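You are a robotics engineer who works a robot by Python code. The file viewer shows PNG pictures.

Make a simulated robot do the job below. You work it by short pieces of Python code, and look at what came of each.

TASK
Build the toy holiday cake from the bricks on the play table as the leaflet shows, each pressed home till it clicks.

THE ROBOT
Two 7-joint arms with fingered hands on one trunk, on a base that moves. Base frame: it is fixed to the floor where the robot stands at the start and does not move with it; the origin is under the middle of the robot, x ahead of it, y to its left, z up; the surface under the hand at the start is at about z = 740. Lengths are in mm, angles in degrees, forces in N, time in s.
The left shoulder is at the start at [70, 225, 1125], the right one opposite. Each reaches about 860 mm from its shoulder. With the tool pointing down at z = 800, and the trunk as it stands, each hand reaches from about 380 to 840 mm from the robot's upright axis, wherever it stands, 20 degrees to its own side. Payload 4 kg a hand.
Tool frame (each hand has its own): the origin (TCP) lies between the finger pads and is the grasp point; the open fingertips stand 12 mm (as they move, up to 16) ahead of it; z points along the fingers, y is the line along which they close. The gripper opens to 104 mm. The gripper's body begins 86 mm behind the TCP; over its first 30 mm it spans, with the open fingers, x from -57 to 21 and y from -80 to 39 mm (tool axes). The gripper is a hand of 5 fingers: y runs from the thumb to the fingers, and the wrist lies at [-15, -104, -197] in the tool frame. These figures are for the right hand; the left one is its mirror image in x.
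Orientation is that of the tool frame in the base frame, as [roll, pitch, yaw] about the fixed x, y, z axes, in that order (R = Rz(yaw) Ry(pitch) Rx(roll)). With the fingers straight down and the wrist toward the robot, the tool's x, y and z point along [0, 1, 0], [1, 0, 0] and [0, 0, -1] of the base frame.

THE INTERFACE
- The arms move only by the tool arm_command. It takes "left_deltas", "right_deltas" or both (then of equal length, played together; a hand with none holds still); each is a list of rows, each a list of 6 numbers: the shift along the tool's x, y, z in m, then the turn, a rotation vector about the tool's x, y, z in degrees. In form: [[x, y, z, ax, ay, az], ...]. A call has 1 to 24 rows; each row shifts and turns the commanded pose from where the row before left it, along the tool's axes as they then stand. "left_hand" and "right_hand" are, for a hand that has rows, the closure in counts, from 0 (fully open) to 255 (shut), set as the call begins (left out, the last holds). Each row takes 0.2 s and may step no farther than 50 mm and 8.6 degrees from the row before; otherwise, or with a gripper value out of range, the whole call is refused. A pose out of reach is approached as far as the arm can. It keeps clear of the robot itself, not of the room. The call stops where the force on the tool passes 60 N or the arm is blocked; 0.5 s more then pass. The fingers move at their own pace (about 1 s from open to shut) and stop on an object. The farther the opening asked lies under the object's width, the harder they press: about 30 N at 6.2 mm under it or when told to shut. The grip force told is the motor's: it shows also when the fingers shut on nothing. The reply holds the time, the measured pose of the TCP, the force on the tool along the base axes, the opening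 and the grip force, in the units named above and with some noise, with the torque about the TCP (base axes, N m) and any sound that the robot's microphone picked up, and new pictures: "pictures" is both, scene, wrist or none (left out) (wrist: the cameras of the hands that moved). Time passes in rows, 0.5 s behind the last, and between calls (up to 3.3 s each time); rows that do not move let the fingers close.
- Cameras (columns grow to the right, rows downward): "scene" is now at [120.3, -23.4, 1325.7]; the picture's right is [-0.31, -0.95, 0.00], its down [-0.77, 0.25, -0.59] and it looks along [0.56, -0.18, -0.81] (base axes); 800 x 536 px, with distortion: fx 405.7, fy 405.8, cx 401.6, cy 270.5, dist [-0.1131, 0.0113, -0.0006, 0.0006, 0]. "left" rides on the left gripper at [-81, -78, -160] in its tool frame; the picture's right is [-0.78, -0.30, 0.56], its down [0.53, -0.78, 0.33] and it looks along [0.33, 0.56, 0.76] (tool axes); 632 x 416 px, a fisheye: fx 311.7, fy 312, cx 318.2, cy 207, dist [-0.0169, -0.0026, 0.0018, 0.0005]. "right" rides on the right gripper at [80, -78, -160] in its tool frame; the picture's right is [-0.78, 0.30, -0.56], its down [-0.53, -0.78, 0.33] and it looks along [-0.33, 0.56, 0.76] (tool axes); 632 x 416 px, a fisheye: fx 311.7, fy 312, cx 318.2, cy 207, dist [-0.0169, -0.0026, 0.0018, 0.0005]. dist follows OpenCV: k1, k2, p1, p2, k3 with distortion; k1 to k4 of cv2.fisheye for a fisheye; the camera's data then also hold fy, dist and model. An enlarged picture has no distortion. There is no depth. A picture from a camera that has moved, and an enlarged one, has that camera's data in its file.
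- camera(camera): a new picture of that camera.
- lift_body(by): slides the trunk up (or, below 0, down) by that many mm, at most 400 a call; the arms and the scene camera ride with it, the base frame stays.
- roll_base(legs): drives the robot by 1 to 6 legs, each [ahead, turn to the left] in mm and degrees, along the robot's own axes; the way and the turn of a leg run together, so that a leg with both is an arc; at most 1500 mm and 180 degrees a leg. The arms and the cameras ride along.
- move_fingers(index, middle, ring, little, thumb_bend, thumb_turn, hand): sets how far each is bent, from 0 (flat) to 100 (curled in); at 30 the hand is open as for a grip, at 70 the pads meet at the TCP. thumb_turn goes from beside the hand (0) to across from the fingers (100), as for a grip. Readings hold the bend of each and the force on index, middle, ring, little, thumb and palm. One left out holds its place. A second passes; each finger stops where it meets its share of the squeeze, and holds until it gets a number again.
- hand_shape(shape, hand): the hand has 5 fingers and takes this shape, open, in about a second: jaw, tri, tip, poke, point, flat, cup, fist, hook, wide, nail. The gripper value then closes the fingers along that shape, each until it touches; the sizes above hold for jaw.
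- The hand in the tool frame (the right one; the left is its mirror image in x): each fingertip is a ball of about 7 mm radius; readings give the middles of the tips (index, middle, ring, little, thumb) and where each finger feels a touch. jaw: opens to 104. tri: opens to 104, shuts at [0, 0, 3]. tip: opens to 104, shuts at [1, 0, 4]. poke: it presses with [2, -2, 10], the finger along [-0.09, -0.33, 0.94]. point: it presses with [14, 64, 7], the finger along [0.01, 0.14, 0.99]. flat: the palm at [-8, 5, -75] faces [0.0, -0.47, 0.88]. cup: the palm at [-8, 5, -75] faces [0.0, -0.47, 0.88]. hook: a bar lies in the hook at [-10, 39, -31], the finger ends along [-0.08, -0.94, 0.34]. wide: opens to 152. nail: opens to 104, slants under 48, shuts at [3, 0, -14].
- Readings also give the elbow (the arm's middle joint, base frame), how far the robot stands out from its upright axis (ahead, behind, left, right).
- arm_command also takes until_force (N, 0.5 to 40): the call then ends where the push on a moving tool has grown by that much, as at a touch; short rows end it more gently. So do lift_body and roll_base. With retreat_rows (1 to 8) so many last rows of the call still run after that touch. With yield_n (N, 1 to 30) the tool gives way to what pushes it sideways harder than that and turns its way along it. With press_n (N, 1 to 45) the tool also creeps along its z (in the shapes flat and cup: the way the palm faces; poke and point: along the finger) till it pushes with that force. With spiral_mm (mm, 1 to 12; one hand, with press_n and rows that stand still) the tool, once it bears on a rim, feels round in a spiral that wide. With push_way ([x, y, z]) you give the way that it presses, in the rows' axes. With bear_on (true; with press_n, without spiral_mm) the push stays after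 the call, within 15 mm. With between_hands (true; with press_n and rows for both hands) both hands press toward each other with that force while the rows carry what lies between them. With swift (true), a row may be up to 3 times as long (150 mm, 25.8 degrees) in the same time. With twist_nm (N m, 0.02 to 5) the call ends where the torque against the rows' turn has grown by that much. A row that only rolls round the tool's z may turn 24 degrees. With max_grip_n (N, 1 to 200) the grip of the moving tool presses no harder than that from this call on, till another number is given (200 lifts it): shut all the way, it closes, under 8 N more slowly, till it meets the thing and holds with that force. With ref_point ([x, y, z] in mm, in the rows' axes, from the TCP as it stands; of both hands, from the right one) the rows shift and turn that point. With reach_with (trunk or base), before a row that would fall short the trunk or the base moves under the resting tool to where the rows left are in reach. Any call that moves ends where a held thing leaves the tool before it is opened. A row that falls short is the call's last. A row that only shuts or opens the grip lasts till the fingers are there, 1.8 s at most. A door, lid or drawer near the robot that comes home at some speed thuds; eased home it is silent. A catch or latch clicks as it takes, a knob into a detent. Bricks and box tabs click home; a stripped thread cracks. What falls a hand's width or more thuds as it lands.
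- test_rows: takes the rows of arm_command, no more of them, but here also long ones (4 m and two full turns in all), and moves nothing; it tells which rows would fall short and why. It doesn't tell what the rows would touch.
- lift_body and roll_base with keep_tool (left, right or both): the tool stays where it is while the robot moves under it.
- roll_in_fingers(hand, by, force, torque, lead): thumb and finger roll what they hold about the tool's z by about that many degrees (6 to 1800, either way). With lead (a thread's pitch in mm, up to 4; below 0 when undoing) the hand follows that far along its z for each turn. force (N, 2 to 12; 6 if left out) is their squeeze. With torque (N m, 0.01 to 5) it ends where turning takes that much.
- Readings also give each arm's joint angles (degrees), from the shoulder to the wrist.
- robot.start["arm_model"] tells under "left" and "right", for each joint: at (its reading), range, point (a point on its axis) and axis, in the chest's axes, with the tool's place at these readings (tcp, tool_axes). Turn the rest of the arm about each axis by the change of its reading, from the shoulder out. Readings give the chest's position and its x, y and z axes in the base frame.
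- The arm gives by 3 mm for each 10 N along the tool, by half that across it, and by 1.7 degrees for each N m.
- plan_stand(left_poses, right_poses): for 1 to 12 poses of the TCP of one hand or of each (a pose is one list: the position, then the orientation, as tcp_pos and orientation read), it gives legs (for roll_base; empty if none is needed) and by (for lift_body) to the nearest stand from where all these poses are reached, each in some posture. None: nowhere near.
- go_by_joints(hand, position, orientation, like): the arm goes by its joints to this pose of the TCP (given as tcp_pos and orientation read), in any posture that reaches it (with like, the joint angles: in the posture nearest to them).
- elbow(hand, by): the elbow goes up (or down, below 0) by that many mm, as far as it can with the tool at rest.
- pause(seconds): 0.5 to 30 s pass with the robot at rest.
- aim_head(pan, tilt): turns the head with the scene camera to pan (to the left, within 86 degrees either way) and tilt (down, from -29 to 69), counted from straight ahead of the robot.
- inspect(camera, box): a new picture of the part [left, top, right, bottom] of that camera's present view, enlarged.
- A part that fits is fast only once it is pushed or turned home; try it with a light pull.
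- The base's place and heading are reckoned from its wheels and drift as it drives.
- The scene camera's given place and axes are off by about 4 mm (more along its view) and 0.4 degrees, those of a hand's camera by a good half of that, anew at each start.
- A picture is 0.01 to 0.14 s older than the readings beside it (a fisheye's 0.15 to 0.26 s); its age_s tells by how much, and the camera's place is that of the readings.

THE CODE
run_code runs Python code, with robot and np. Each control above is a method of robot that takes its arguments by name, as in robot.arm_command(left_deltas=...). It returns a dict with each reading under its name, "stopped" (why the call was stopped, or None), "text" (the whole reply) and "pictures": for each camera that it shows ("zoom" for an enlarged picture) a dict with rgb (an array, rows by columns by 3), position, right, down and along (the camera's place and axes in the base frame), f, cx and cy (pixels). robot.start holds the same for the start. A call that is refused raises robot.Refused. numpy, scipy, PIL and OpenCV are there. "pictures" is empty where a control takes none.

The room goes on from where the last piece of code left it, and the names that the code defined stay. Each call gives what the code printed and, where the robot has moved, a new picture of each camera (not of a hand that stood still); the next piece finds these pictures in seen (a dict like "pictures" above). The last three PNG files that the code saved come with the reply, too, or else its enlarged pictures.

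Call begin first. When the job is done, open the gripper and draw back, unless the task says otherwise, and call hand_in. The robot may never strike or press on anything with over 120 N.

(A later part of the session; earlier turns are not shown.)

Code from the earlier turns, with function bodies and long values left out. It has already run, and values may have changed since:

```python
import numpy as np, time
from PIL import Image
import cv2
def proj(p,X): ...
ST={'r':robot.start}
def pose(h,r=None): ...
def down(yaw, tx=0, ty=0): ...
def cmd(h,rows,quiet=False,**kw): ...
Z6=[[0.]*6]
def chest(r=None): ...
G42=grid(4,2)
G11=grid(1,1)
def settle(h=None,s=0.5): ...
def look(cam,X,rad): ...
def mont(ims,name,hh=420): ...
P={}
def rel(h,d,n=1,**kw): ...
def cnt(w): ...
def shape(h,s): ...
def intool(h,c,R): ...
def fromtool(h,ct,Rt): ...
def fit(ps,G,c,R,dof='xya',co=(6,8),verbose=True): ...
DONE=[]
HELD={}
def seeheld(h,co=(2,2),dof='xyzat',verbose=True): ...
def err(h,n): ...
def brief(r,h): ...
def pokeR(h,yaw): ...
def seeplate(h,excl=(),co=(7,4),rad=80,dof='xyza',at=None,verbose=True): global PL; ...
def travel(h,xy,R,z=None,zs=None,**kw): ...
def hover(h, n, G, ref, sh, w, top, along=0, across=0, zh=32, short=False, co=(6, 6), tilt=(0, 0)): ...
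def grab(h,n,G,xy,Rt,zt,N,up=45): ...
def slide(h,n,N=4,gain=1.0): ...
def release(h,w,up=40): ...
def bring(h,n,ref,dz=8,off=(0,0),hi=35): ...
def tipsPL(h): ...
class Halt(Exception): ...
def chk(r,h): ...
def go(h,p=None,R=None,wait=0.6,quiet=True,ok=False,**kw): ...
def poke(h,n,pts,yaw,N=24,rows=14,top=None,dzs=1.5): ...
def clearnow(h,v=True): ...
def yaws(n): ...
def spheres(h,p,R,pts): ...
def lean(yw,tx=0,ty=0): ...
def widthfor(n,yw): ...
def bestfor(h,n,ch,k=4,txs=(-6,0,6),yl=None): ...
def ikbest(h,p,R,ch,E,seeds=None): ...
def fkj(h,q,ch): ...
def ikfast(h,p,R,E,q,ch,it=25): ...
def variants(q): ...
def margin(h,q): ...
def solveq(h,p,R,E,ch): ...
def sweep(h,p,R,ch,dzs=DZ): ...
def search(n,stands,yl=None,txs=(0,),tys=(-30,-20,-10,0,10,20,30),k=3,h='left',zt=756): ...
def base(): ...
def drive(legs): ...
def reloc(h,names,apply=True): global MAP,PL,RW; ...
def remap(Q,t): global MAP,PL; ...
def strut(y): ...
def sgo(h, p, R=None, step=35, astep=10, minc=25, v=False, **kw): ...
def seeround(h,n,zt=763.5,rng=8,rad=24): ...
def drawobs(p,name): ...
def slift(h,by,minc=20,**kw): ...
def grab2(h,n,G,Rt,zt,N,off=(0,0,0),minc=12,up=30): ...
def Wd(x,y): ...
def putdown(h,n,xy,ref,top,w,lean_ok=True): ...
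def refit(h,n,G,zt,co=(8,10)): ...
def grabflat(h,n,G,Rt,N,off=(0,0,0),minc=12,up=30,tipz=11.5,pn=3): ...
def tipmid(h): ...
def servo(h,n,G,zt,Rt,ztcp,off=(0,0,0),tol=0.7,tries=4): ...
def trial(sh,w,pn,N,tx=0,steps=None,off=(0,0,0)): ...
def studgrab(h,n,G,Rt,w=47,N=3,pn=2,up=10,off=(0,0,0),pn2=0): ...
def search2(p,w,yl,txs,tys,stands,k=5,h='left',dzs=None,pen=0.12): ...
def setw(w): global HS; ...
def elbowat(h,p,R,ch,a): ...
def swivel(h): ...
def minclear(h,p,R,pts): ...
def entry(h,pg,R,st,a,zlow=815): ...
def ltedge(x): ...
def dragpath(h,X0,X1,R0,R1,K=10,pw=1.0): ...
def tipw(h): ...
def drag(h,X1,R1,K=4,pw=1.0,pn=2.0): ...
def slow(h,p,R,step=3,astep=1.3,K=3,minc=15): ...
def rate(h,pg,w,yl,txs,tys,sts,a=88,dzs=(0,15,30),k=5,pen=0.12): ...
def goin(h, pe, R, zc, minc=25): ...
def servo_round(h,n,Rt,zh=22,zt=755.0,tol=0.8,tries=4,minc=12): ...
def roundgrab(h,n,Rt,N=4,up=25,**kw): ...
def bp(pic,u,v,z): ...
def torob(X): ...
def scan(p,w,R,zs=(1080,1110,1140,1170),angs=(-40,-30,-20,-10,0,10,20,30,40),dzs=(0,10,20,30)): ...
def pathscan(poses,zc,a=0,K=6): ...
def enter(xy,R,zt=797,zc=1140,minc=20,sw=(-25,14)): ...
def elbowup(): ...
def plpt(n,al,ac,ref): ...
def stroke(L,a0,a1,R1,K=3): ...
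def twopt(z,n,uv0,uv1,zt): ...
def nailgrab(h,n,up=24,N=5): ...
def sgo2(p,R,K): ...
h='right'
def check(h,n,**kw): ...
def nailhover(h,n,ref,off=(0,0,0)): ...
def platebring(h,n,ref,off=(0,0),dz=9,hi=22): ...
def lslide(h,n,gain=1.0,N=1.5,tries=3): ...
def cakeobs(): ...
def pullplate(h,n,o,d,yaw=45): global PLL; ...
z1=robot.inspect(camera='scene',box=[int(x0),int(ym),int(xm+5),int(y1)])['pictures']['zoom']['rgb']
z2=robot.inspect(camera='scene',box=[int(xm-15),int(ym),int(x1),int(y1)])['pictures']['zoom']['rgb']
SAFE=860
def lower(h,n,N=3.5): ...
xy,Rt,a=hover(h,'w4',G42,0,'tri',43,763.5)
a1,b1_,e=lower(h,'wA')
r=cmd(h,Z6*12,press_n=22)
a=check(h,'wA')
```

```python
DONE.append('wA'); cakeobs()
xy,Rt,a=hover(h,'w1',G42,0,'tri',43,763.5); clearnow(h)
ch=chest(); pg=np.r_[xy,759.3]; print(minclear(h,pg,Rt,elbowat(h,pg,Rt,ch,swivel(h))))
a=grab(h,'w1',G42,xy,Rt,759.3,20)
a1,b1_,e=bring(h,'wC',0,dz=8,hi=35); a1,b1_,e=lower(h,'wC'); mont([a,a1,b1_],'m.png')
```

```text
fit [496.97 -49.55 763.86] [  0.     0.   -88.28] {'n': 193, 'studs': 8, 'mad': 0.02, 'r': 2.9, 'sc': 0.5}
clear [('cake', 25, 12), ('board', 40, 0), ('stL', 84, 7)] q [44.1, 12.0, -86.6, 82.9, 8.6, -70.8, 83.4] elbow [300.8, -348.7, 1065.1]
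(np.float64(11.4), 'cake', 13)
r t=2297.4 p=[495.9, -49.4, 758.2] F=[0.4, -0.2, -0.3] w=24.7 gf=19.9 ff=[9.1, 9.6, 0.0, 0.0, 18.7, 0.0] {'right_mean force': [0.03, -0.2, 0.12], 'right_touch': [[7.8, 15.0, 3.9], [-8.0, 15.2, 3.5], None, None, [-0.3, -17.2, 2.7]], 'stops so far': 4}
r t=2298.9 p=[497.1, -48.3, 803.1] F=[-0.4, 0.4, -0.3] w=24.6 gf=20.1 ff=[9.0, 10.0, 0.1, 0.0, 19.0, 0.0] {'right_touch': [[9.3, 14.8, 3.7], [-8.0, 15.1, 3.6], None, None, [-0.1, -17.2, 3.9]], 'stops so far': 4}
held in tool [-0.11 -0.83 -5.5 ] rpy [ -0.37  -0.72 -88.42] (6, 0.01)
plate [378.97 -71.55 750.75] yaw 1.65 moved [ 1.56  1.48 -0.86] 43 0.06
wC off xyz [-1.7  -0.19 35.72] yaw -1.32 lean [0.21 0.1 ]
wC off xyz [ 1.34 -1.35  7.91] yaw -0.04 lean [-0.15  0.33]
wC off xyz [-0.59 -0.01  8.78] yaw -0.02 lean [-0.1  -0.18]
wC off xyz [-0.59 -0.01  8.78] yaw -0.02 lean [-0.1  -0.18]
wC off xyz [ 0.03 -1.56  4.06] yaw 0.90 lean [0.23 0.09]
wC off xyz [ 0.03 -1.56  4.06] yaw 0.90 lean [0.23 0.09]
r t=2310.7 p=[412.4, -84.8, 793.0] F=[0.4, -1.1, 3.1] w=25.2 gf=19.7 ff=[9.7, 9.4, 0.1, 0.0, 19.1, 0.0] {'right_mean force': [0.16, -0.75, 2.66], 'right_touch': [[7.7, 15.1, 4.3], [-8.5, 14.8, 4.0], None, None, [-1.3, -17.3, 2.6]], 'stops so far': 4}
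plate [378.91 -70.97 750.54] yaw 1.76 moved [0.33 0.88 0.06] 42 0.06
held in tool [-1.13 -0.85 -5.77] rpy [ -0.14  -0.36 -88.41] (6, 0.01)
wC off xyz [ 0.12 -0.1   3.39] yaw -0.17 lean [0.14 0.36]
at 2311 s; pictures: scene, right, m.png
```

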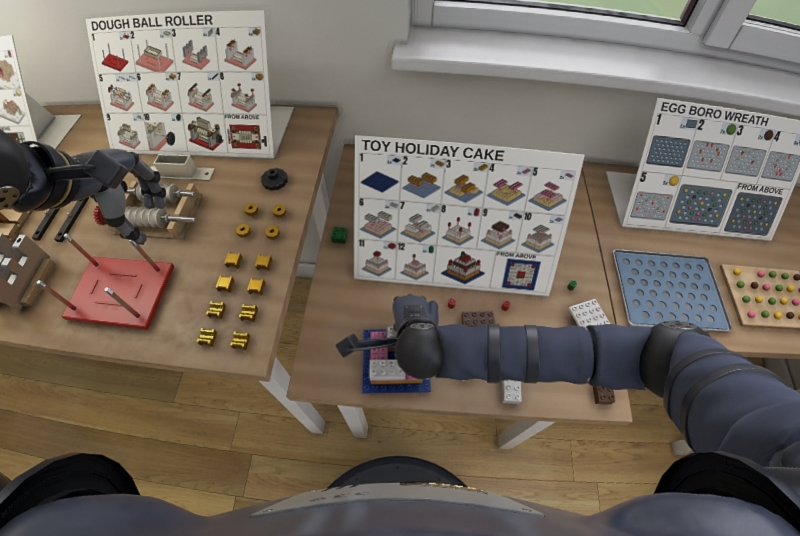

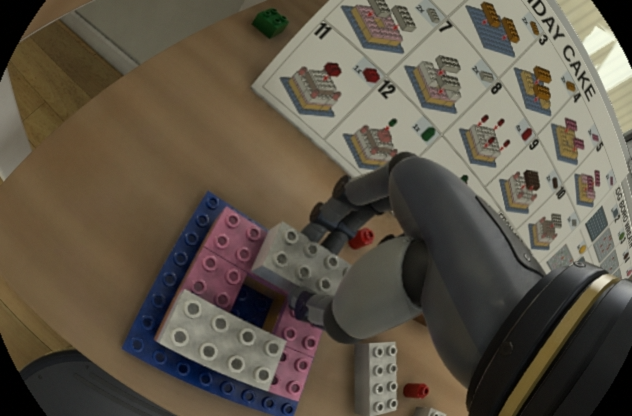

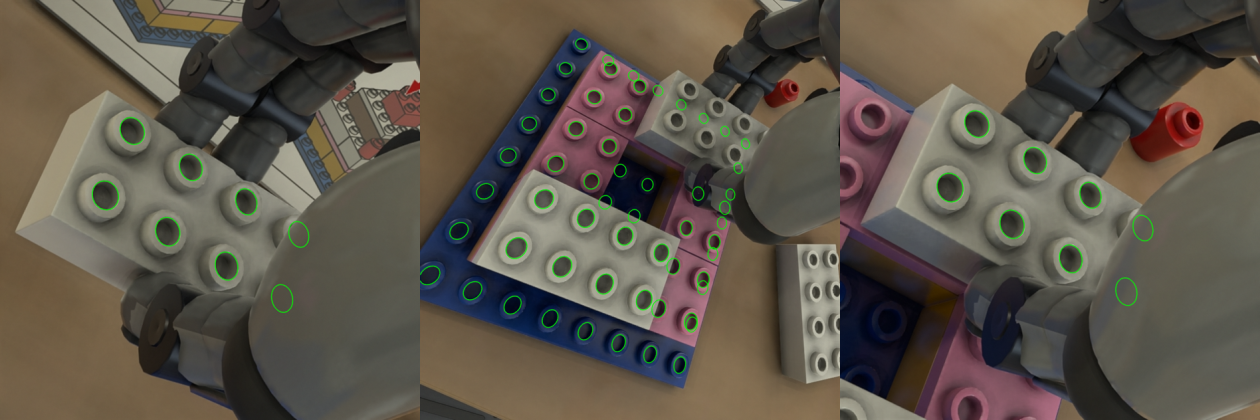

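```python
r=cmd(h,Z6*12,press_n=22); heard=r.get('heard')
chk(rel(h,[0,0,2],n=2,quiet=True),h); release(h,41,up=45); go(h,pose(h)[0]+[15,-25,0],None); a=check(h,'wC'); mont([a],'m.png')
```

```text
r t=2313.8 p=[413.0, -85.4, 790.8] F=[-1.1, -4.7, 21.9] w=26.5 gf=20.2 ff=[9.6, 11.5, 0.1, 0.0, 23.1, 0.0] {'right_mean force': [-2.08, -3.68, 18.69], 'right_touch': [[8.2, 14.4, 2.4], [-9.4, 14.4, 2.8], None, None, [-0.9, -16.9, 1.8]], 'stops so far': 4}
plate [380.52 -70.33 750.9 ] yaw 1.88 moved [1.61 0.64 0.35] 48 0.06
wC seat [-0.07  0.95  1.46] yaw 0.11 lean [-0.39  2.53] (8, 0.03) (22, 0.04)
at 2320 s; pictures: scene, right, m.png
```

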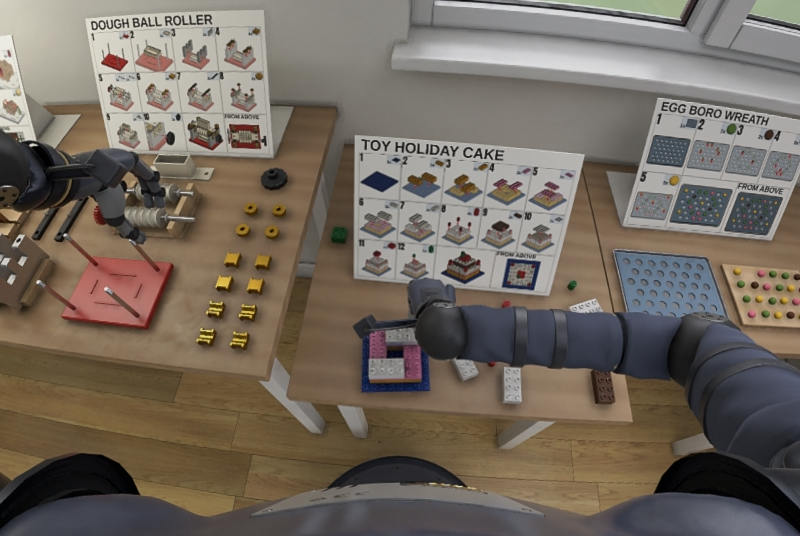

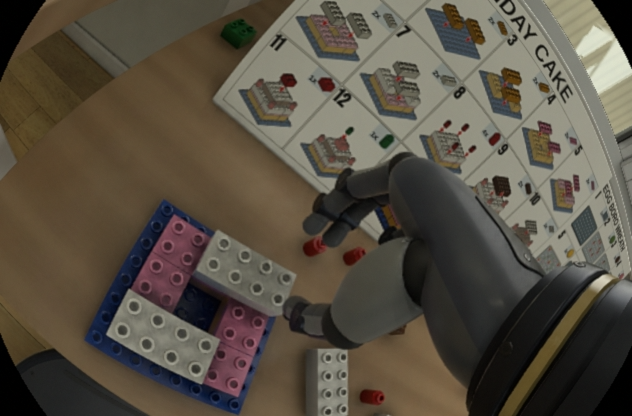

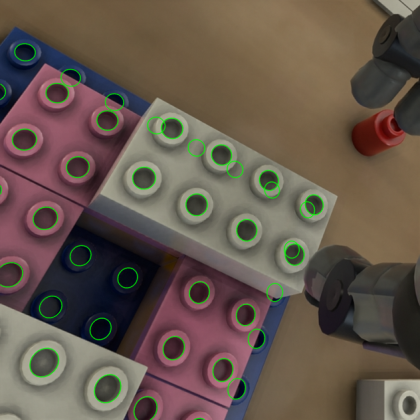

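```python
def finish(h,n,yaw=45,N=30,view=(30,-30,15),pts=None):
    for o in (pts or [(0,0)]):
        hd=poke(h,n,[o],yaw,N=N); print(o,hd)
        if hd[0]: break
    go(h,pose(h)[0]+view,None); return check(h,n)
a=finish(h,'wC',pts=[(0,0),(0,-16),(0,0)]); mont([a],'m.png')
```

```text
index [ 31.99 -17.04  48.31] thumb [ 19.22 -29.62  89.63]
r t=2330.9 p=[414.6, -87.6, 798.2] F=[-1.5, -7.9, 30.0] w=0.0 gf=0.1 ff=[30.5, 0.0, 0.0, 0.0, 0.1, 0.1] {'right_mean force': [-0.3, -4.61, 26.87], 'right_touch': [[2.3, 1.9, 9.3], None, None, None, None], 'heard': 'click', 'stops so far': 4}
(0, 0) ['click']
plate [382.15 -68.37 752.16] yaw 2.06 moved [2.36 1.45 1.72] 42 0.08
wC seat [ 0.12  0.13 -0.3 ] yaw 0.02 lean [-0.18 -0.02] (8, 0.03) (22, 0.05)
at 2336 s; pictures: scene, right, m.png
```

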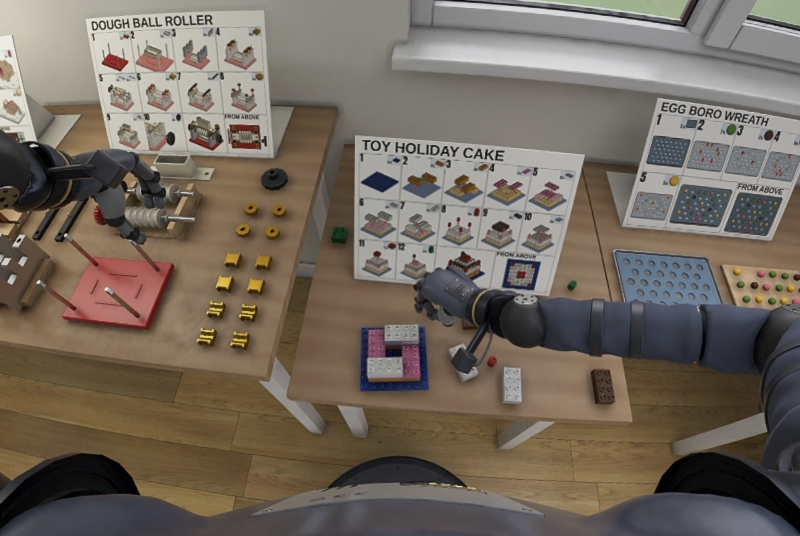

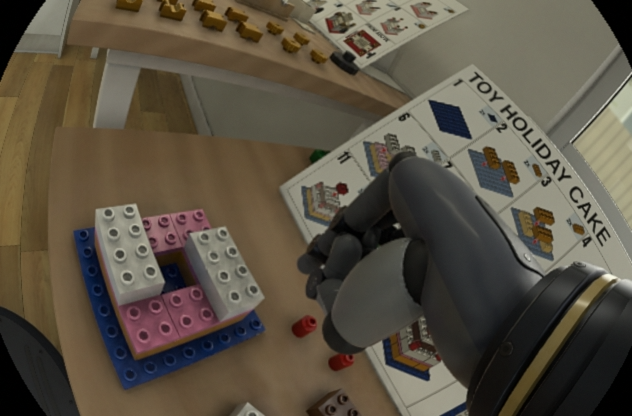

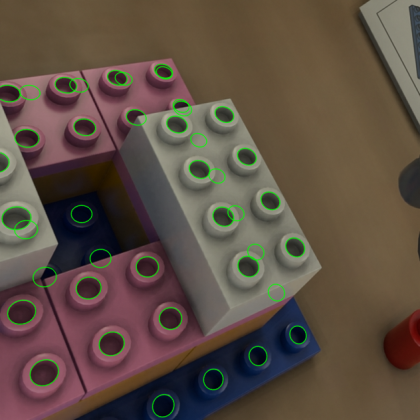

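```python
DONE.append('wC'); cakeobs()
go(h,pose(h)[0]+[0,-60,25],down(60),wait=0)
xy,Rt,a=hover(h,'w3',G42,90,'tri',43,763.5,along=12); clearnow(h)
a=grab(h,'w3',G42,xy,Rt,759.5,20)
a1,b1_,e=bring(h,'wD',90,dz=27,off=(1.3,1.3),hi=45); tipsPL(h); mont([a,a1,b1_],'m.png')
```

```text
fit [ 327.3  -289.76  763.74] [ 0.   0.  -5.3] {'n': 166, 'studs': 7, 'mad': 0.03, 'r': 2.9, 'sc': 0.43}
clear [('cake', 124, 3), ('board', 186, 11), ('stR', 215, 16)] q [66.8, 60.6, -124.9, 108.0, 100.4, -13.1, -60.7] elbow [232.6, -583.1, 1220.0]
r t=2346.5 p=[315.0, -287.8, 760.7] F=[0.0, 0.5, -0.9] w=24.1 gf=20.0 ff=[9.2, 9.1, 0.0, 0.0, 18.2, 0.1] {'right_mean force': [0.07, -0.13, 0.15], 'right_touch': [[8.1, 15.7, 4.5], [-8.4, 14.7, 4.8], None, None, [0.3, -17.4, 2.9]], 'stops so far': 4}
r t=2348.0 p=[314.6, -288.5, 804.3] F=[0.4, -0.6, 0.3] w=24.1 gf=19.4 ff=[9.2, 9.1, 0.1, 0.0, 18.2, 0.0] {'right_touch': [[8.0, 15.2, 3.4], [-8.5, 13.4, 3.8], None, None, [0.0, -16.6, 2.4]], 'stops so far': 4}
held in tool [-13.08  -1.5   -4.02] rpy [-0.5  -0.   -6.28] (5, 0.01)
plate [382.7  -68.56 750.8 ] yaw 2.14 moved [ 0.55 -0.19 -1.37] 42 0.03
wD off xyz [ 2.72  0.02 44.99] yaw 0.09 lean [0.25 0.29]
wD off xyz [ 0.77  1.64 24.65] yaw 1.71 lean [0.14 0.22]
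wD off xyz [ 0.9   1.45 27.38] yaw 0.06 lean [-0.03 -0.71]
index [-4.34 54.45 63.62] thumb [ 4.06 12.73 64.64]
at 2356 s; pictures: scene, right, m.png
```

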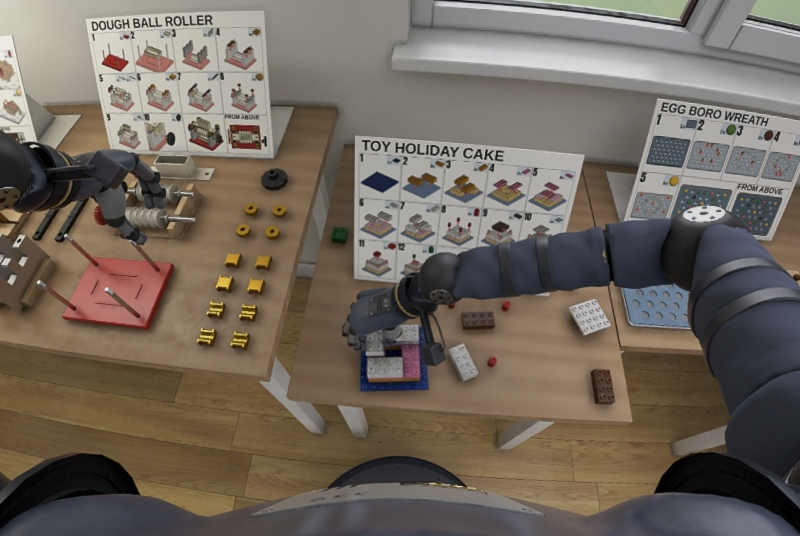

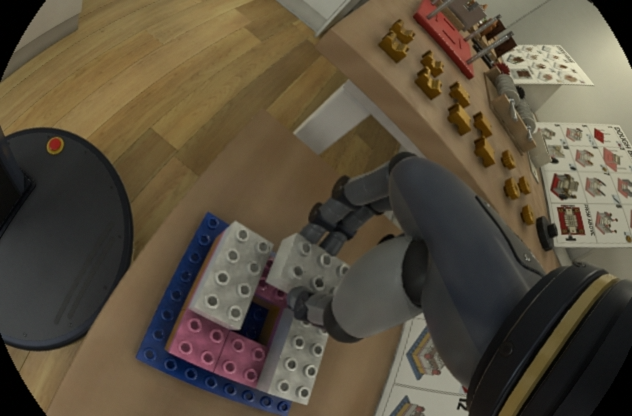

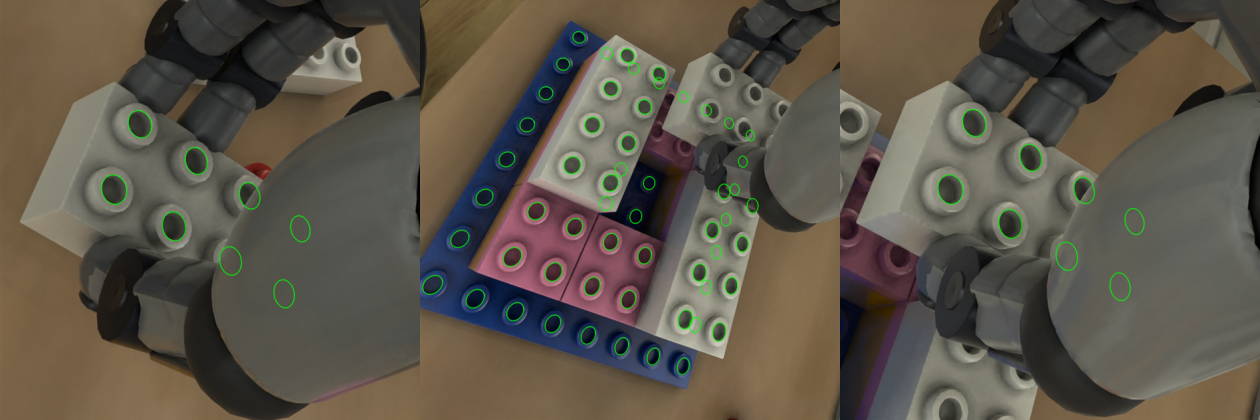

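```python
a1,b1_,e=lower(h,'wD')
if np.hypot(e[0],e[1])<0.6 and e[2]<3.8:
    r=cmd(h,Z6*6,press_n=7)
    chk(rel(h,[0,0,1],n=1,quiet=True),h); release(h,39,up=45); a=finish(h,'wD',pts=[(0,0),(0,0)]); mont([b1_,a],'m.png')
else: mont([a1,b1_],'m.png')
```

```text
wD off xyz [ 0.9   1.45 27.38] yaw 0.06 lean [-0.03 -0.71]
wD off xyz [ 0.67  0.56 11.15] yaw -1.32 lean [-0.33 -0.96]
wD off xyz [0.16 1.94 4.24] yaw -0.79 lean [-0.41 -0.44]
wD off xyz [0.16 1.94 4.24] yaw -0.79 lean [-0.41 -0.44]
r t=2364.9 p=[385.5, -33.1, 795.7] F=[-0.8, 1.1, 2.5] w=23.5 gf=19.9 ff=[9.9, 10.4, 0.0, 0.1, 19.4, 0.0] {'right_mean force': [-0.28, 0.86, 3.43], 'right_touch': [[9.1, 14.7, 3.2], [-7.8, 14.1, 4.1], None, None, [-0.3, -17.6, 3.2]], 'stops so far': 4}
plate [383.27 -67.49 751.12] yaw 2.22 moved [ 0.28 -1.17 -0.12] 39 0.08
held in tool [-12.77  -1.26  -4.25] rpy [ 0.25 -0.27  1.87] (5, 0.01)
wD off xyz [0.29 0.81 4.1 ] yaw -0.35 lean [-0.27 -0.25]
wD off xyz [0.29 0.81 4.1 ] yaw -0.35 lean [-0.27 -0.25]
r t=2367.3 p=[384.0, -34.3, 794.7] F=[0.3, 0.5, 3.0] w=23.6 gf=19.9 ff=[9.7, 10.4, 0.0, 0.1, 20.1, 0.1] {'right_mean force': [0.17, 0.64, 3.11], 'right_touch': [[8.9, 14.6, 3.9], [-8.5, 14.3, 4.5], None, None, [0.9, -17.2, 3.4]], 'stops so far': 4}
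plate [382.02 -67.58 751.2 ] yaw 2.38 moved [-1.25 -0.09  0.08] 39 0.04
held in tool [-12.55  -1.3   -4.47] rpy [ 0.4  -0.96  2.26] (5, 0.01)
wD off xyz [-0.11 -0.16  3.24] yaw -0.12 lean [-0.96 -0.4 ]
r t=2369.2 p=[384.0, -34.1, 794.3] F=[0.3, -0.9, 6.6] w=23.6 gf=19.7 ff=[9.5, 10.3, 0.1, 0.0, 20.8, 0.1] {'right_mean force': [0.01, -0.93, 6.22], 'right_touch': [[9.2, 14.1, 3.8], [-8.1, 13.7, 4.2], None, None, [0.6, -16.4, 3.2]], 'stops so far': 4}
index [15.8  33.89 50.05] thumb [ 3.15 21.16 90.27]
r t=2384.6 p=[398.3, -35.5, 799.4] F=[-2.5, -6.3, 30.3] w=0.0 gf=0.1 ff=[31.6, 0.0, 0.1, 0.0, 0.0, 0.1] {'right_mean force': [-1.7, -4.78, 26.21], 'right_touch': [[0.0, 2.1, 10.1], None, None, None, None], 'heard': 'click', 'stops so far': 4}
(0, 0) ['click']
plate [377.9  -69.4  751.42] yaw 1.28 moved [-4.04 -1.58 -0.26] 40 0.07
wD seat [ 0.05  0.21 -0.02] yaw 0.04 lean [-0.12  0.26] (8, 0.03) (20, 0.03)
at 2389 s; pictures: scene, right, m.png
```

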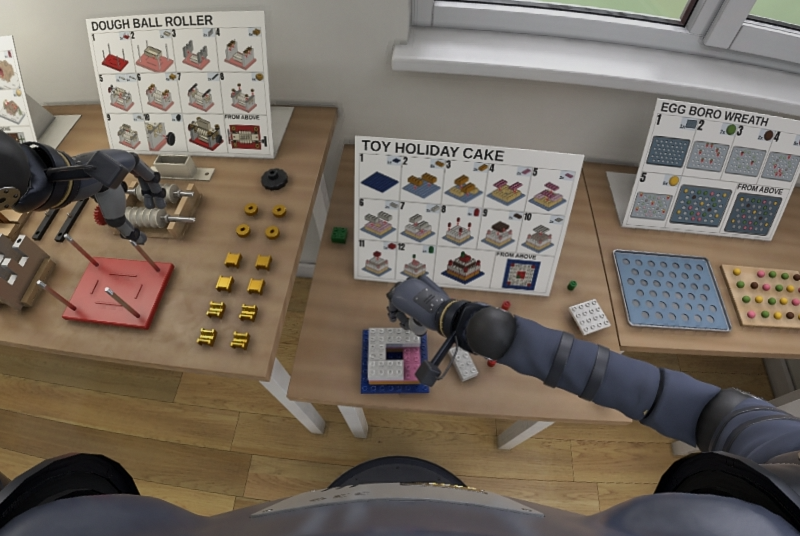

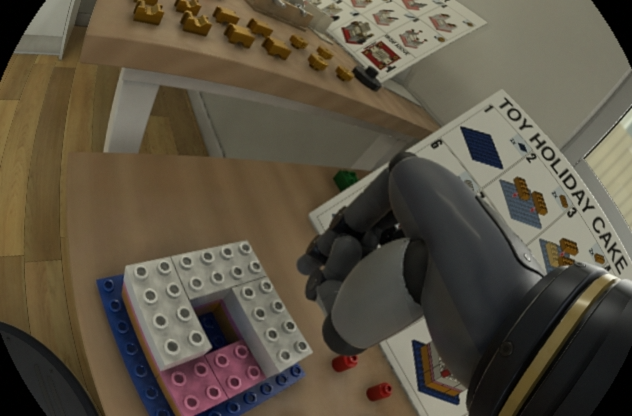

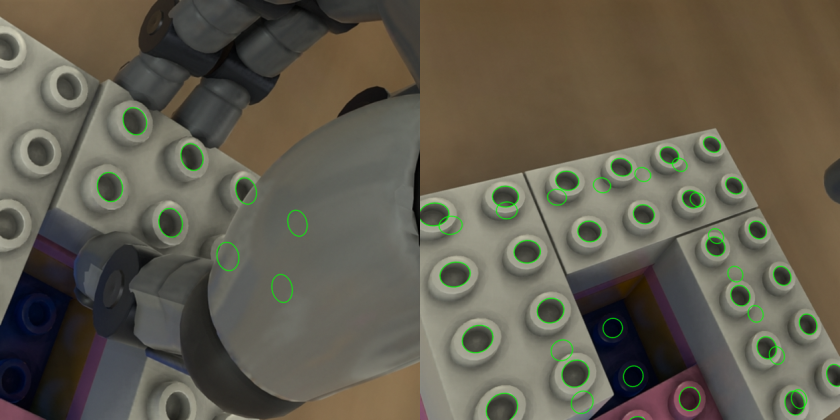

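```python
DONE.append('wD'); cakeobs()
go(h,pose(h)[0]+[0,-60,40],down(30),wait=0); go(h,[440,-520,960],down(0))
h='left'; setw(43)
sgo(h,[450,0,1010],down(-45),step=80,astep=15)
sgo(h,[390,-195,870],down(-67),step=70,astep=15)
xy,Rt,a=hover(h,'w2',G42,-80,'tri',43,763.5,along=12); clearnow(h); mont([a],'m.png')
```

```text
least 141 clear [('stL', 163, 0), ('ltable', 170, 1), ('lstuff', 174, 1)] q [65.1, 47.2, -80.5, 122.8, 51.8, -58.7, 33.2] elbow [278.0, 376.6, 1204.1]
least 75 clear [('cake', 75, 1), ('lstuff2', 124, 29), ('lstuff', 160, 27)] q [54.4, 14.6, -93.6, 98.9, 38.5, -49.5, 26.1] elbow [329.9, 211.4, 1110.1]
fit [ 373.8  -198.89  764.39] [ 0.    0.   22.55] {'n': 196, 'studs': 8, 'mad': 0.01, 'r': 2.91, 'sc': 0.5}
clear [('cake', 31, 12), ('lstuff2', 113, 29), ('lstuff', 123, 27)] q [48.2, 12.2, -96.1, 87.6, 34.8, -40.3, 21.9] elbow [303.9, 198.6, 1083.2]
at 2408 s; pictures: scene, right, left, m.png
```

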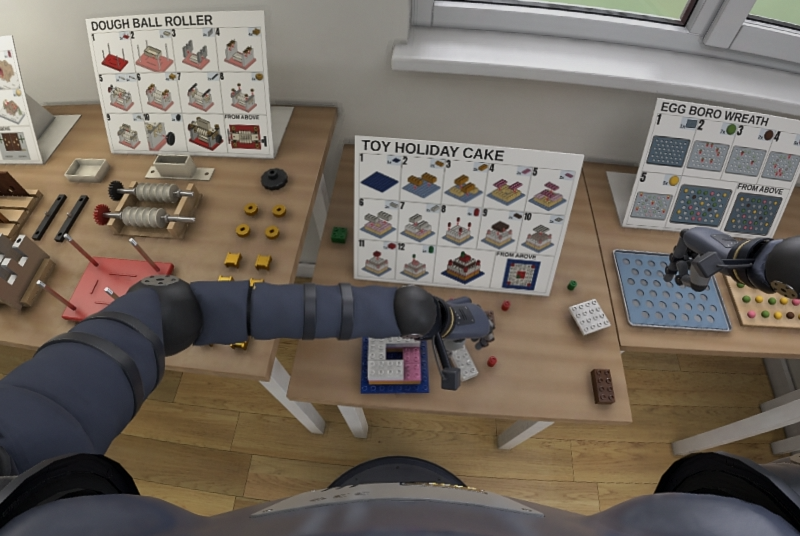

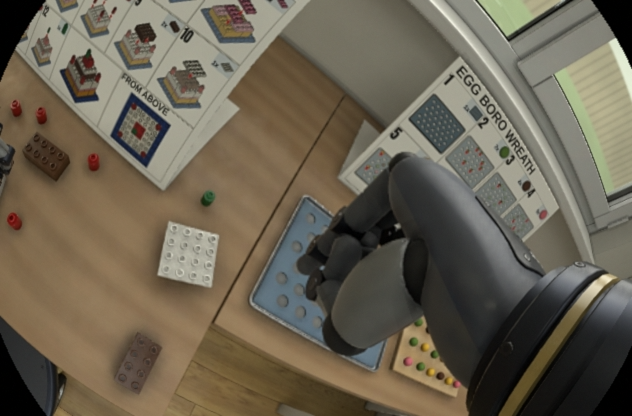

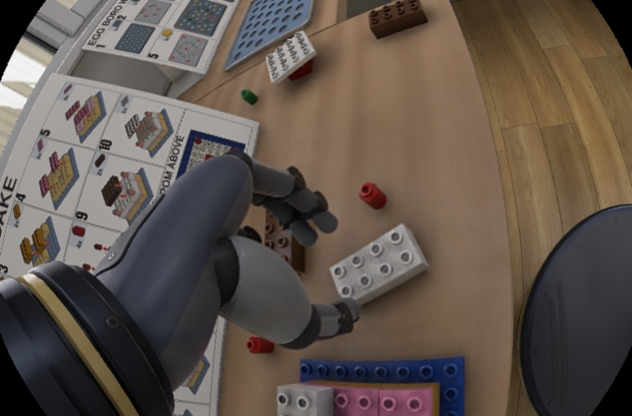

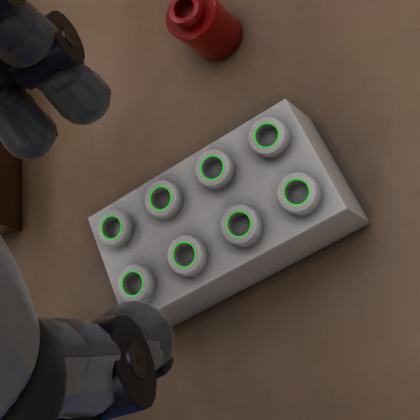

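```python
a=grab(h,'w2',G42,xy,Rt,759.5,20)
a1,b1_,e=bring(h,'wB',-90,dz=27,off=(-1.3,-1.3),hi=45); tipsPL(h); clearnow(h); mont([a,a1,b1_],'m.png')
```

```text
l t=2412.6 p=[386.1, -196.8, 760.0] F=[0.5, -0.2, -0.3] w=25.9 gf=19.7 ff=[9.7, 8.9, 0.0, 0.0, 18.3, 0.0] {'left_mean force': [0.03, -0.1, 0.14], 'left_touch': [[-8.6, 16.4, 3.8], [8.9, 14.7, 4.2], None, None, [0.2, -16.2, 2.9]], 'stops so far': 4}
l t=2414.1 p=[386.8, -194.3, 805.3] F=[0.3, 0.6, 0.4] w=23.8 gf=20.1 ff=[9.8, 9.6, 0.0, 0.1, 19.1, 0.0] {'left_touch': [[-8.2, 14.6, 3.9], [8.4, 15.6, 3.9], None, None, [0.1, -16.2, 3.9]], 'stops so far': 4}
held in tool [-13.93  -1.01  -3.46] rpy [ 1.01 -0.8  22.85] (8, 0.0)
plate [378.6  -70.07 751.07] yaw 1.61 moved [ 0.7  -0.68 -0.35] 38 0.07
wB off xyz [-1.04 -2.53 48.19] yaw -0.11 lean [-0.07 -0.29]
wB off xyz [-2.82 -1.52 27.13] yaw 0.14 lean [-0.18  0.38]
wB off xyz [-1.27 -0.9  26.92] yaw 0.18 lean [0.35 0.36]
index [-12.19 -54.46  64.38] thumb [ -3.21 -12.96  65.29]
clear [('cake', 9, 1), ('lstuff2', 130, 28), ('lstuff', 139, 24)] q [61.5, 26.0, -106.9, 96.0, 72.0, -29.0, -17.8] elbow [326.5, 276.4, 1148.9]
at 2421 s; pictures: scene, left, m.png
```

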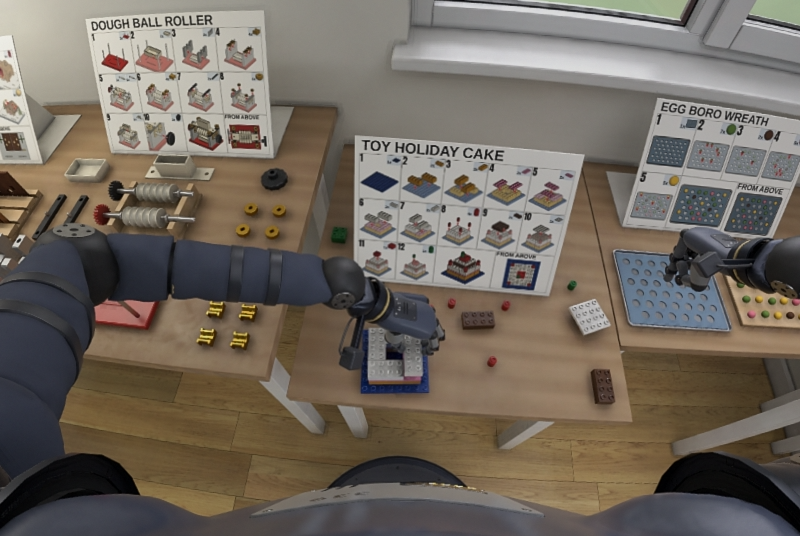

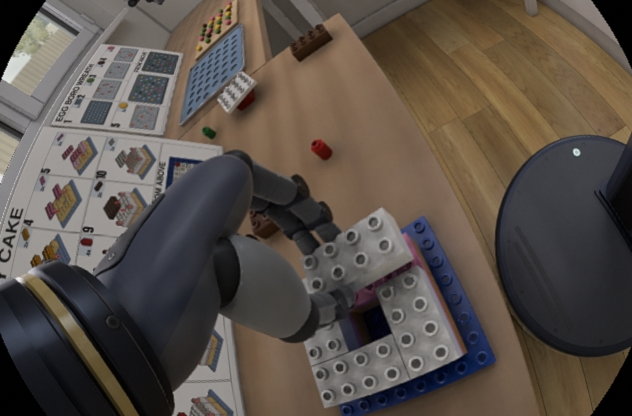

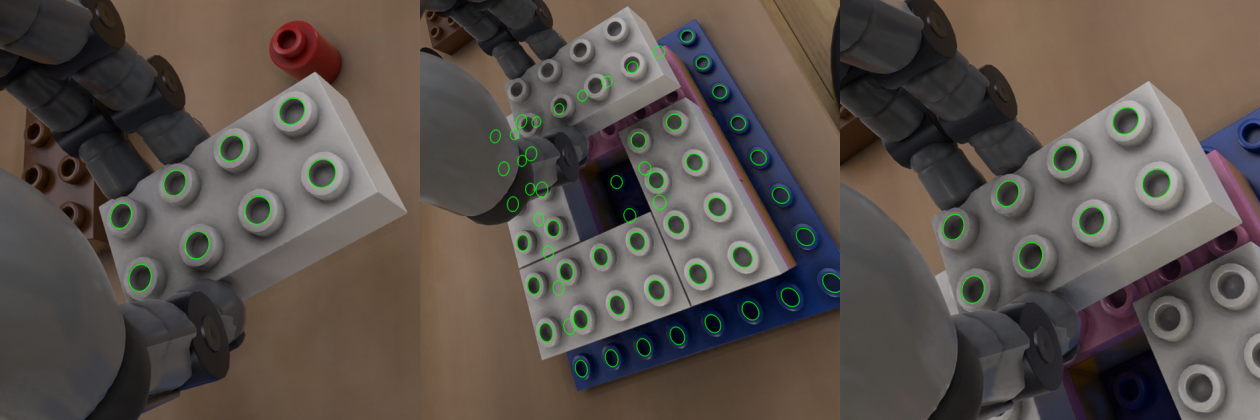

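```python
a1,b1_,e=lower(h,'wB')
if np.hypot(e[0],e[1])<0.6 and e[2]<3.8:
    r=cmd(h,Z6*6,press_n=7)
    chk(rel(h,[0,0,1],n=1,quiet=True),h); release(h,39,up=45); a=check(h,'wB',dz=3); mont([b1_,a],'m.png')
    go(h,pose(h)[0]+[0,0,60],None,wait=0); sgo(h,[450,0,1010],down(-45),step=80,astep=15); sgo(h,[440,260,1090],down(0),step=90,astep=20)
else: mont([a1,b1_],'m.png')
```

```text
wB off xyz [-1.27 -0.9  26.92] yaw 0.18 lean [0.35 0.36]
wB off xyz [-1.09 -0.77  7.96] yaw 0.42 lean [ 0.19 -0.31]
wB off xyz [-2.26 -0.76  3.75] yaw -0.12 lean [-0.52 -0.06]
wB off xyz [-2.26 -0.76  3.75] yaw -0.12 lean [-0.52 -0.06]
l t=2430.3 p=[377.9, -102.1, 796.0] F=[-1.4, -0.3, 2.7] w=23.4 gf=19.4 ff=[10.5, 8.9, 0.0, 0.0, 18.9, 0.0] {'left_mean force': [-0.73, -0.35, 3.22], 'left_touch': [[-8.3, 14.5, 3.6], [8.6, 14.7, 3.9], None, None, [-1.5, -16.9, 2.6]], 'stops so far': 4}
plate [380.3  -68.35 751.09] yaw 1.34 moved [ 1.64 -0.49 -0.98] 35 0.07
held in tool [-14.3   -1.39  -3.31] rpy [-0.07 -0.49  2.22] (8, 0.01)
wB off xyz [-1.42 -0.29  3.73] yaw 0.88 lean [-0.49  0.06]
wB off xyz [-1.42 -0.29  3.73] yaw 0.88 lean [-0.49  0.06]
l t=2432.6 p=[377.2, -100.2, 794.4] F=[-0.5, 0.0, 3.3] w=23.8 gf=19.6 ff=[10.7, 8.9, 0.0, 0.0, 20.3, 0.0] {'left_mean force': [-0.97, 0.6, 2.97], 'left_touch': [[-7.9, 14.9, 3.3], [8.6, 15.5, 4.5], None, None, [0.5, -17.2, 3.3]], 'stops so far': 4}
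plate [378.04 -66.5  750.22] yaw 1.19 moved [-2.26  1.85 -0.86] 34 0.07
held in tool [-14.08  -1.2   -3.62] rpy [0.17 0.58 1.23] (8, 0.01)
wB off xyz [ 0.5  -0.21  3.32] yaw 0.04 lean [ 0.58 -0.17]
l t=2434.5 p=[377.3, -100.2, 794.1] F=[-1.5, -0.4, 6.5] w=23.3 gf=19.5 ff=[10.6, 8.6, 0.1, 0.1, 19.3, 0.1] {'left_mean force': [-0.75, 0.27, 5.87], 'left_touch': [[-8.4, 15.5, 4.3], [8.2, 14.5, 4.3], None, None, [0.3, -17.1, 2.7]], 'stops so far': 4}
plate [380.12 -67.4  751.44] yaw 0.87 moved [ 2.08 -0.89  1.21] 37 0.05
wB seat [ 0.56 -0.12  3.22] yaw -0.05 lean [ 0.92 -0.01] (8, 0.03) (18, 0.05)
least 125 clear [('stL', 163, 0), ('ltable', 169, 1), ('lstuff', 173, 1)] q [74.1, 47.7, -90.0, 123.1, 52.7, -54.9, 37.6] elbow [287.3, 379.5, 1236.1]
least 122 clear [('lstuff2', 122, 0), ('lstuff', 185, 1), ('ltable', 217, 1)] q [76.8, 86.4, -79.5, 131.6, 59.4, -63.4, 51.5] elbow [98.7, 474.6, 1294.8]
at 2449 s; pictures: scene, left, m.png
```

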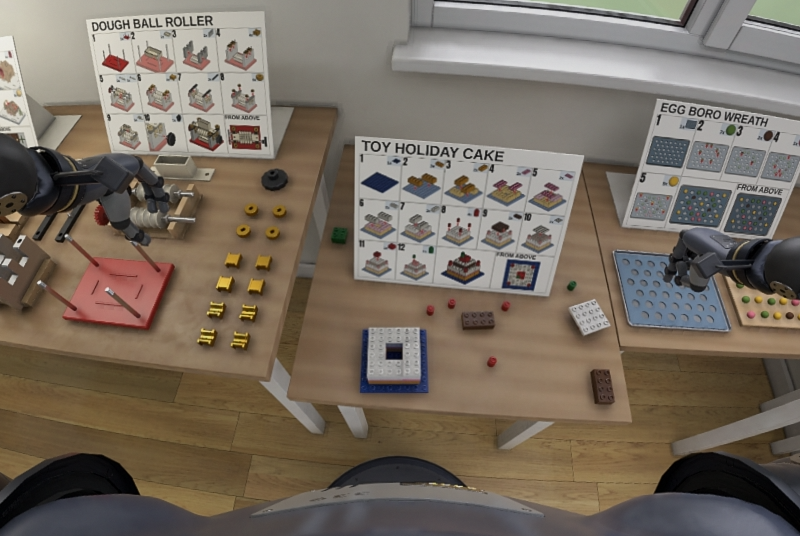

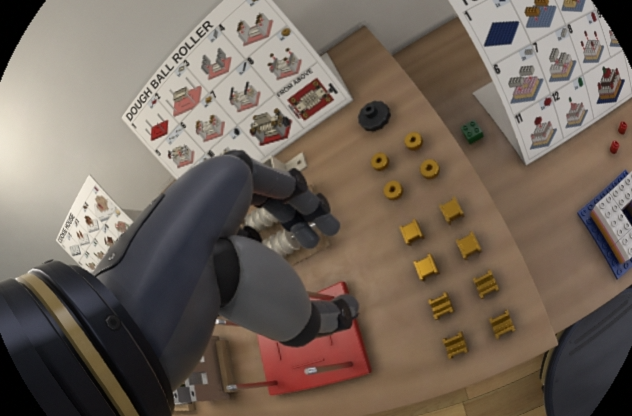

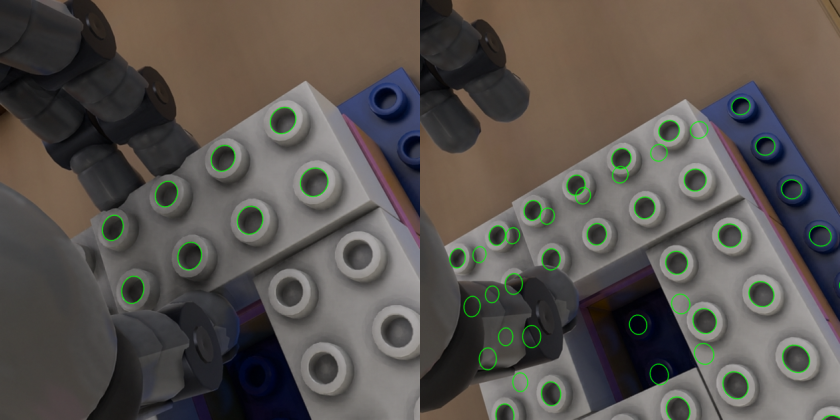

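```python
h='right'; setw('poke'); go(h,[400,-150,880],pokeR(h,45)); seeplate(h,['wB'])
a=finish(h,'wB',pts=[(0,0),(0,0)]); mont([a],'m.png')
```

```text
plate [376.89 -69.51 751.98] yaw 0.70 moved [-3.22 -2.11  0.54] 42 0.06
index [-16.57 -31.9   46.88] thumb [-29.63 -43.96  88.47]
r t=2461.1 p=[363.9, -102.9, 799.3] F=[-3.6, -7.2, 29.6] w=0.0 gf=0.1 ff=[30.2, 0.0, 0.1, 0.1, 0.0, 0.0] {'right_mean force': [-1.83, -4.72, 25.71], 'right_touch': [[0.3, 1.5, 8.8], None, None, None, None], 'heard': 'click', 'stops so far': 4}
(0, 0) ['click']
plate [379.09 -67.34 751.53] yaw 0.55 moved [ 0.95  1.42 -0.13] 40 0.08
wB seat [ 0.31  0.42 -0.53] yaw -0.02 lean [-0.17  0.41] (8, 0.03) (31, 0.05)
at 2466 s; pictures: scene, right, m.png
```

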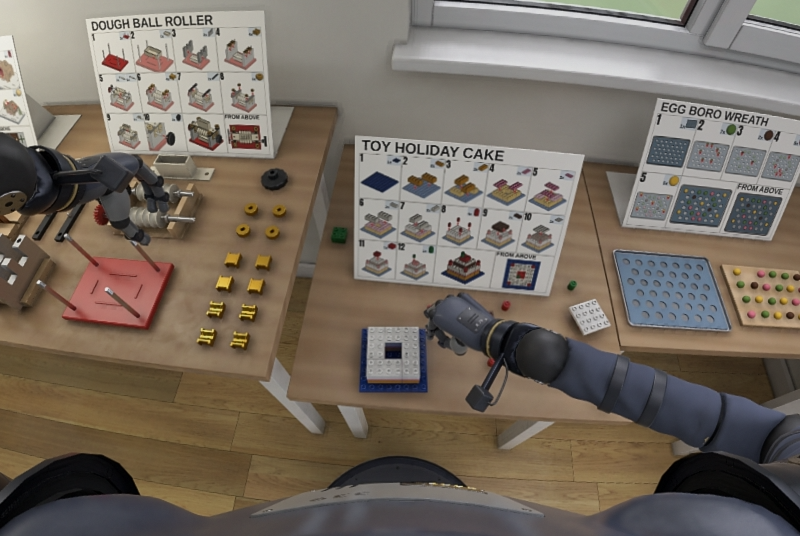

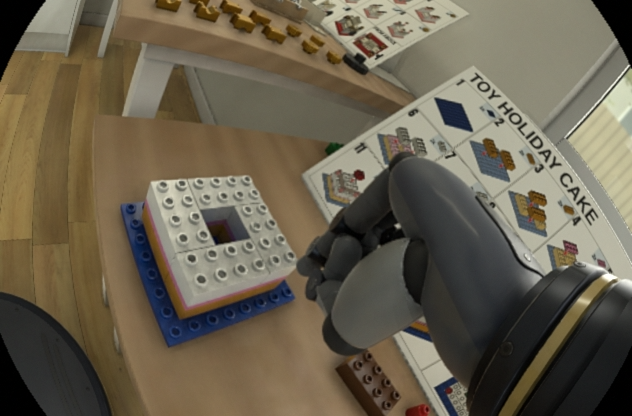

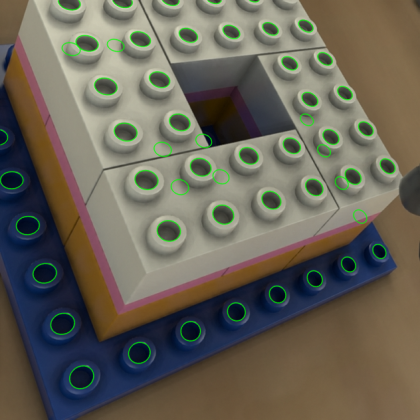

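```python
DONE.append('wB'); cakeobs()
def cyl(z,c,R=np.eye(3),rb=7.8,im=None):
    im=np.ascontiguousarray(z['rgb']).copy() if im is None else im; t=np.radians(np.arange(0,361,6))
    for rad,zz,col in [(2.9,0,(0,255,0)),(rb,-4.3,(0,255,255)),(rb,-23.5,(255,255,0))]:
        X=np.c_[rad*np.cos(t),rad*np.sin(t),t*0+zz]@R.T+c; uv=proj(z,X)
        for p_ in uv: cv2.circle(im,(int(round(p_[0])),int(round(p_[1]))),1,col,-1)
    return im
def rhover(h,n,ref,zh=24):
    pm,Rm=pose(h); Rt=down(ref); setw(30)
    if pm[2]<SAFE-8: go(h,[pm[0],pm[1],SAFE],Rm,step=20,wait=0)
    if ST['r'][h+'_shape']!='tri': shape(h,'tri')
    travel(h,P[n][0][:2],Rt,800,grip=cnt(30),max_grip_n=20); clearnow(h)
    for k in range(4):
        refit(h,n,G11,763.5,co=(7 if k==0 else 3,0)); c=P[n][0]; p=np.r_[c[:2],757.5+zh]+Rt@[0,0.2,0]; d=p-pose(h)[0]
        if np.hypot(d[0],d[1])<0.9 and abs(d[2])<2.5: break
        go(h,p,Rt,step=8,until_force=4)
    z=look(h,c-[0,0,10],26); return Rt,cyl(z,c)
Rt,a=rhover(h,'r1',45); Image.fromarray(a).save('m.png'); print(ST['r'][h+'_fingertips'])
```

```text
clear [('cake', 108, 3), ('board', 146, 11), ('stR', 165, 8)] q [23.3, 58.2, -71.9, 112.5, 25.2, -32.6, 26.2] elbow [155.0, -572.0, 1128.4]
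fit [ 374.73 -256.39  763.5 ] [ 0.    0.   -0.34] {'n': 26, 'studs': 1, 'mad': 0.01, 'r': 2.97, 'sc': 0.5}
fit [ 374.65 -256.88  763.5 ] [ 0.    0.   -0.34] {'n': 26, 'studs': 1, 'mad': 0.03, 'r': 2.94, 'sc': 0.5}
[[9.0, 22.1, 3.7], [-7.9, 22.0, 3.6], [-25.0, -6.4, -54.8], [-36.3, -7.6, -61.5], [0.1, -22.7, 3.5]]
at 2472 s; pictures: scene, right, m.png
```

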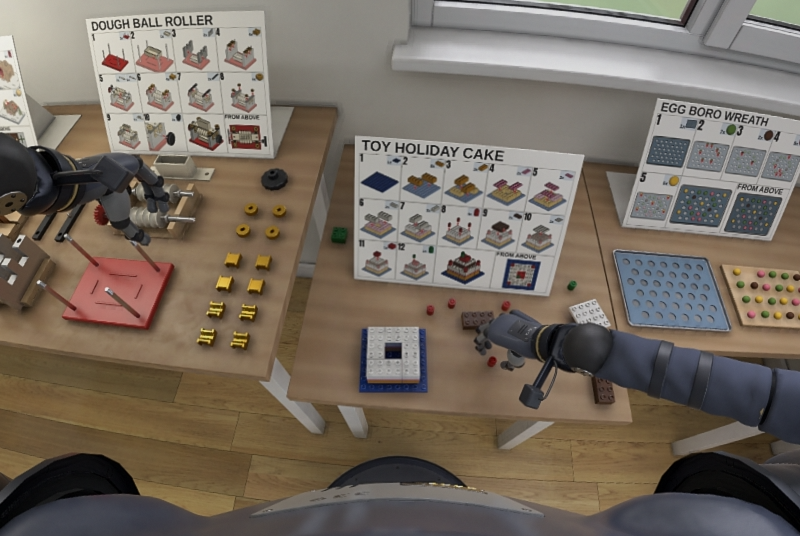

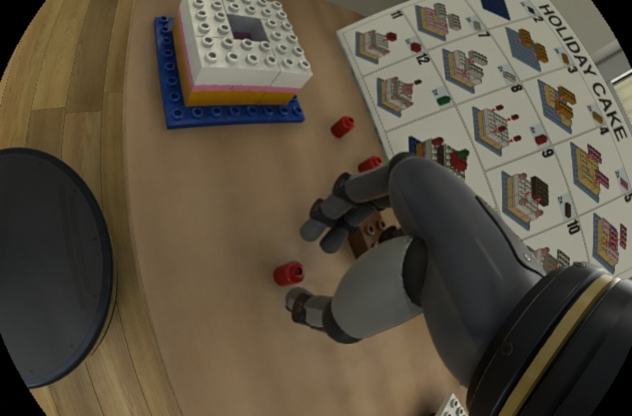

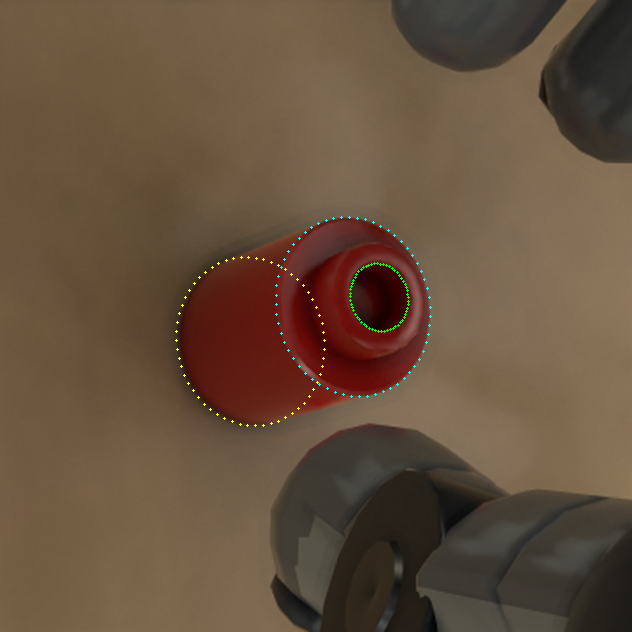

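```python
def rgrab(h,n,Rt,N=8,zt=757.5,up=40):
    c=P[n][0]; pm,Rm=pose(h)
    chk(rel(h,np.r_[c[:2],zt]+Rt@[0.3,0.2,0]-pm,n=10,until_force=2.5,quiet=True),h); settle()
    refit(h,n,G11,763.5,co=(3,0)); c=P[n][0]; pm,Rm=pose(h); d=(c+Rm@[-0.3,0,0]-pm)*[1,1,0]; print('low off',d)
    if abs(d@Rm[:,0])>1.3: rel(h,d,n=2,until_force=2.5,quiet=True); settle(); refit(h,n,G11,763.5,co=(3,0)); c=P[n][0]
    r=cmd(h,Z6*3,grip=255,max_grip_n=N); HELD[h]=(G11,)+intool(h,c,np.eye(3)); print(r[h+'_fingertips'])
    chk(rel(h,[0,0,up],n=6,quiet=True),h); settle(s=1.5); brief(ST['r'],h)
    return rsee(h)
def rsee(h):
    G,ct,Rt=HELD[h]; c,R=fromtool(h,ct,Rt); z=look(h,c-[0,0,10],26)
    c,R_,i=fit(z,G11,c,R,dof='xy',co=(4,0),verbose=False)
    if i and i['mad']<0.12: HELD[h]=(G,)+intool(h,c,R)
    else: print('!! held fit poor')
    print('held in tool',HELD[h][1],i and round(i['r'],2)); ST['z']=z
    return cyl(z,c,R)
a=rgrab(h,'r1',Rt); Image.fromarray(a).save('m.png')
```

```text
fit [ 374.43 -257.15  763.5 ] [ 0.    0.   -0.34] {'n': 26, 'studs': 1, 'mad': 0.02, 'r': 2.97, 'sc': 0.5}
low off [ 0.64 -0.36  0.  ]
r t=2477.4 p=[374.3, -256.3, 756.9] F=[-0.3, 0.7, 0.6] w=7.8 gf=8.3 ff=[5.0, 4.5, 0.1, 0.1, 6.5, 0.0] {'right_mean force': [-0.09, 0.3, 0.37], 'right_touch': [[4.9, 6.3, 3.7], [-5.8, 6.8, 5.6], None, None, [-0.3, -5.0, 2.8]], 'stops so far': 4}
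[[7.9, 9.2, 4.2], [-9.2, 10.5, 3.8], [-25.2, -6.7, -62.7], [-35.7, -8.8, -68.9], [0.2, -12.5, 2.7]]
r t=2480.4 p=[377.1, -256.8, 797.8] F=[0.2, 0.4, 0.2] w=7.8 gf=7.7 ff=[4.8, 4.3, 0.0, 0.0, 6.5, 0.1] {'right_mean force': [-0.21, -0.01, 0.18], 'right_touch': [[4.6, 5.9, 4.5], [-5.6, 7.0, 4.8], None, None, [-0.5, -5.4, 3.1]], 'stops so far': 4}
held in tool [-0.57  2.38 -6.6 ] 3.0
at 2480 s; pictures: scene, right, m.png
```

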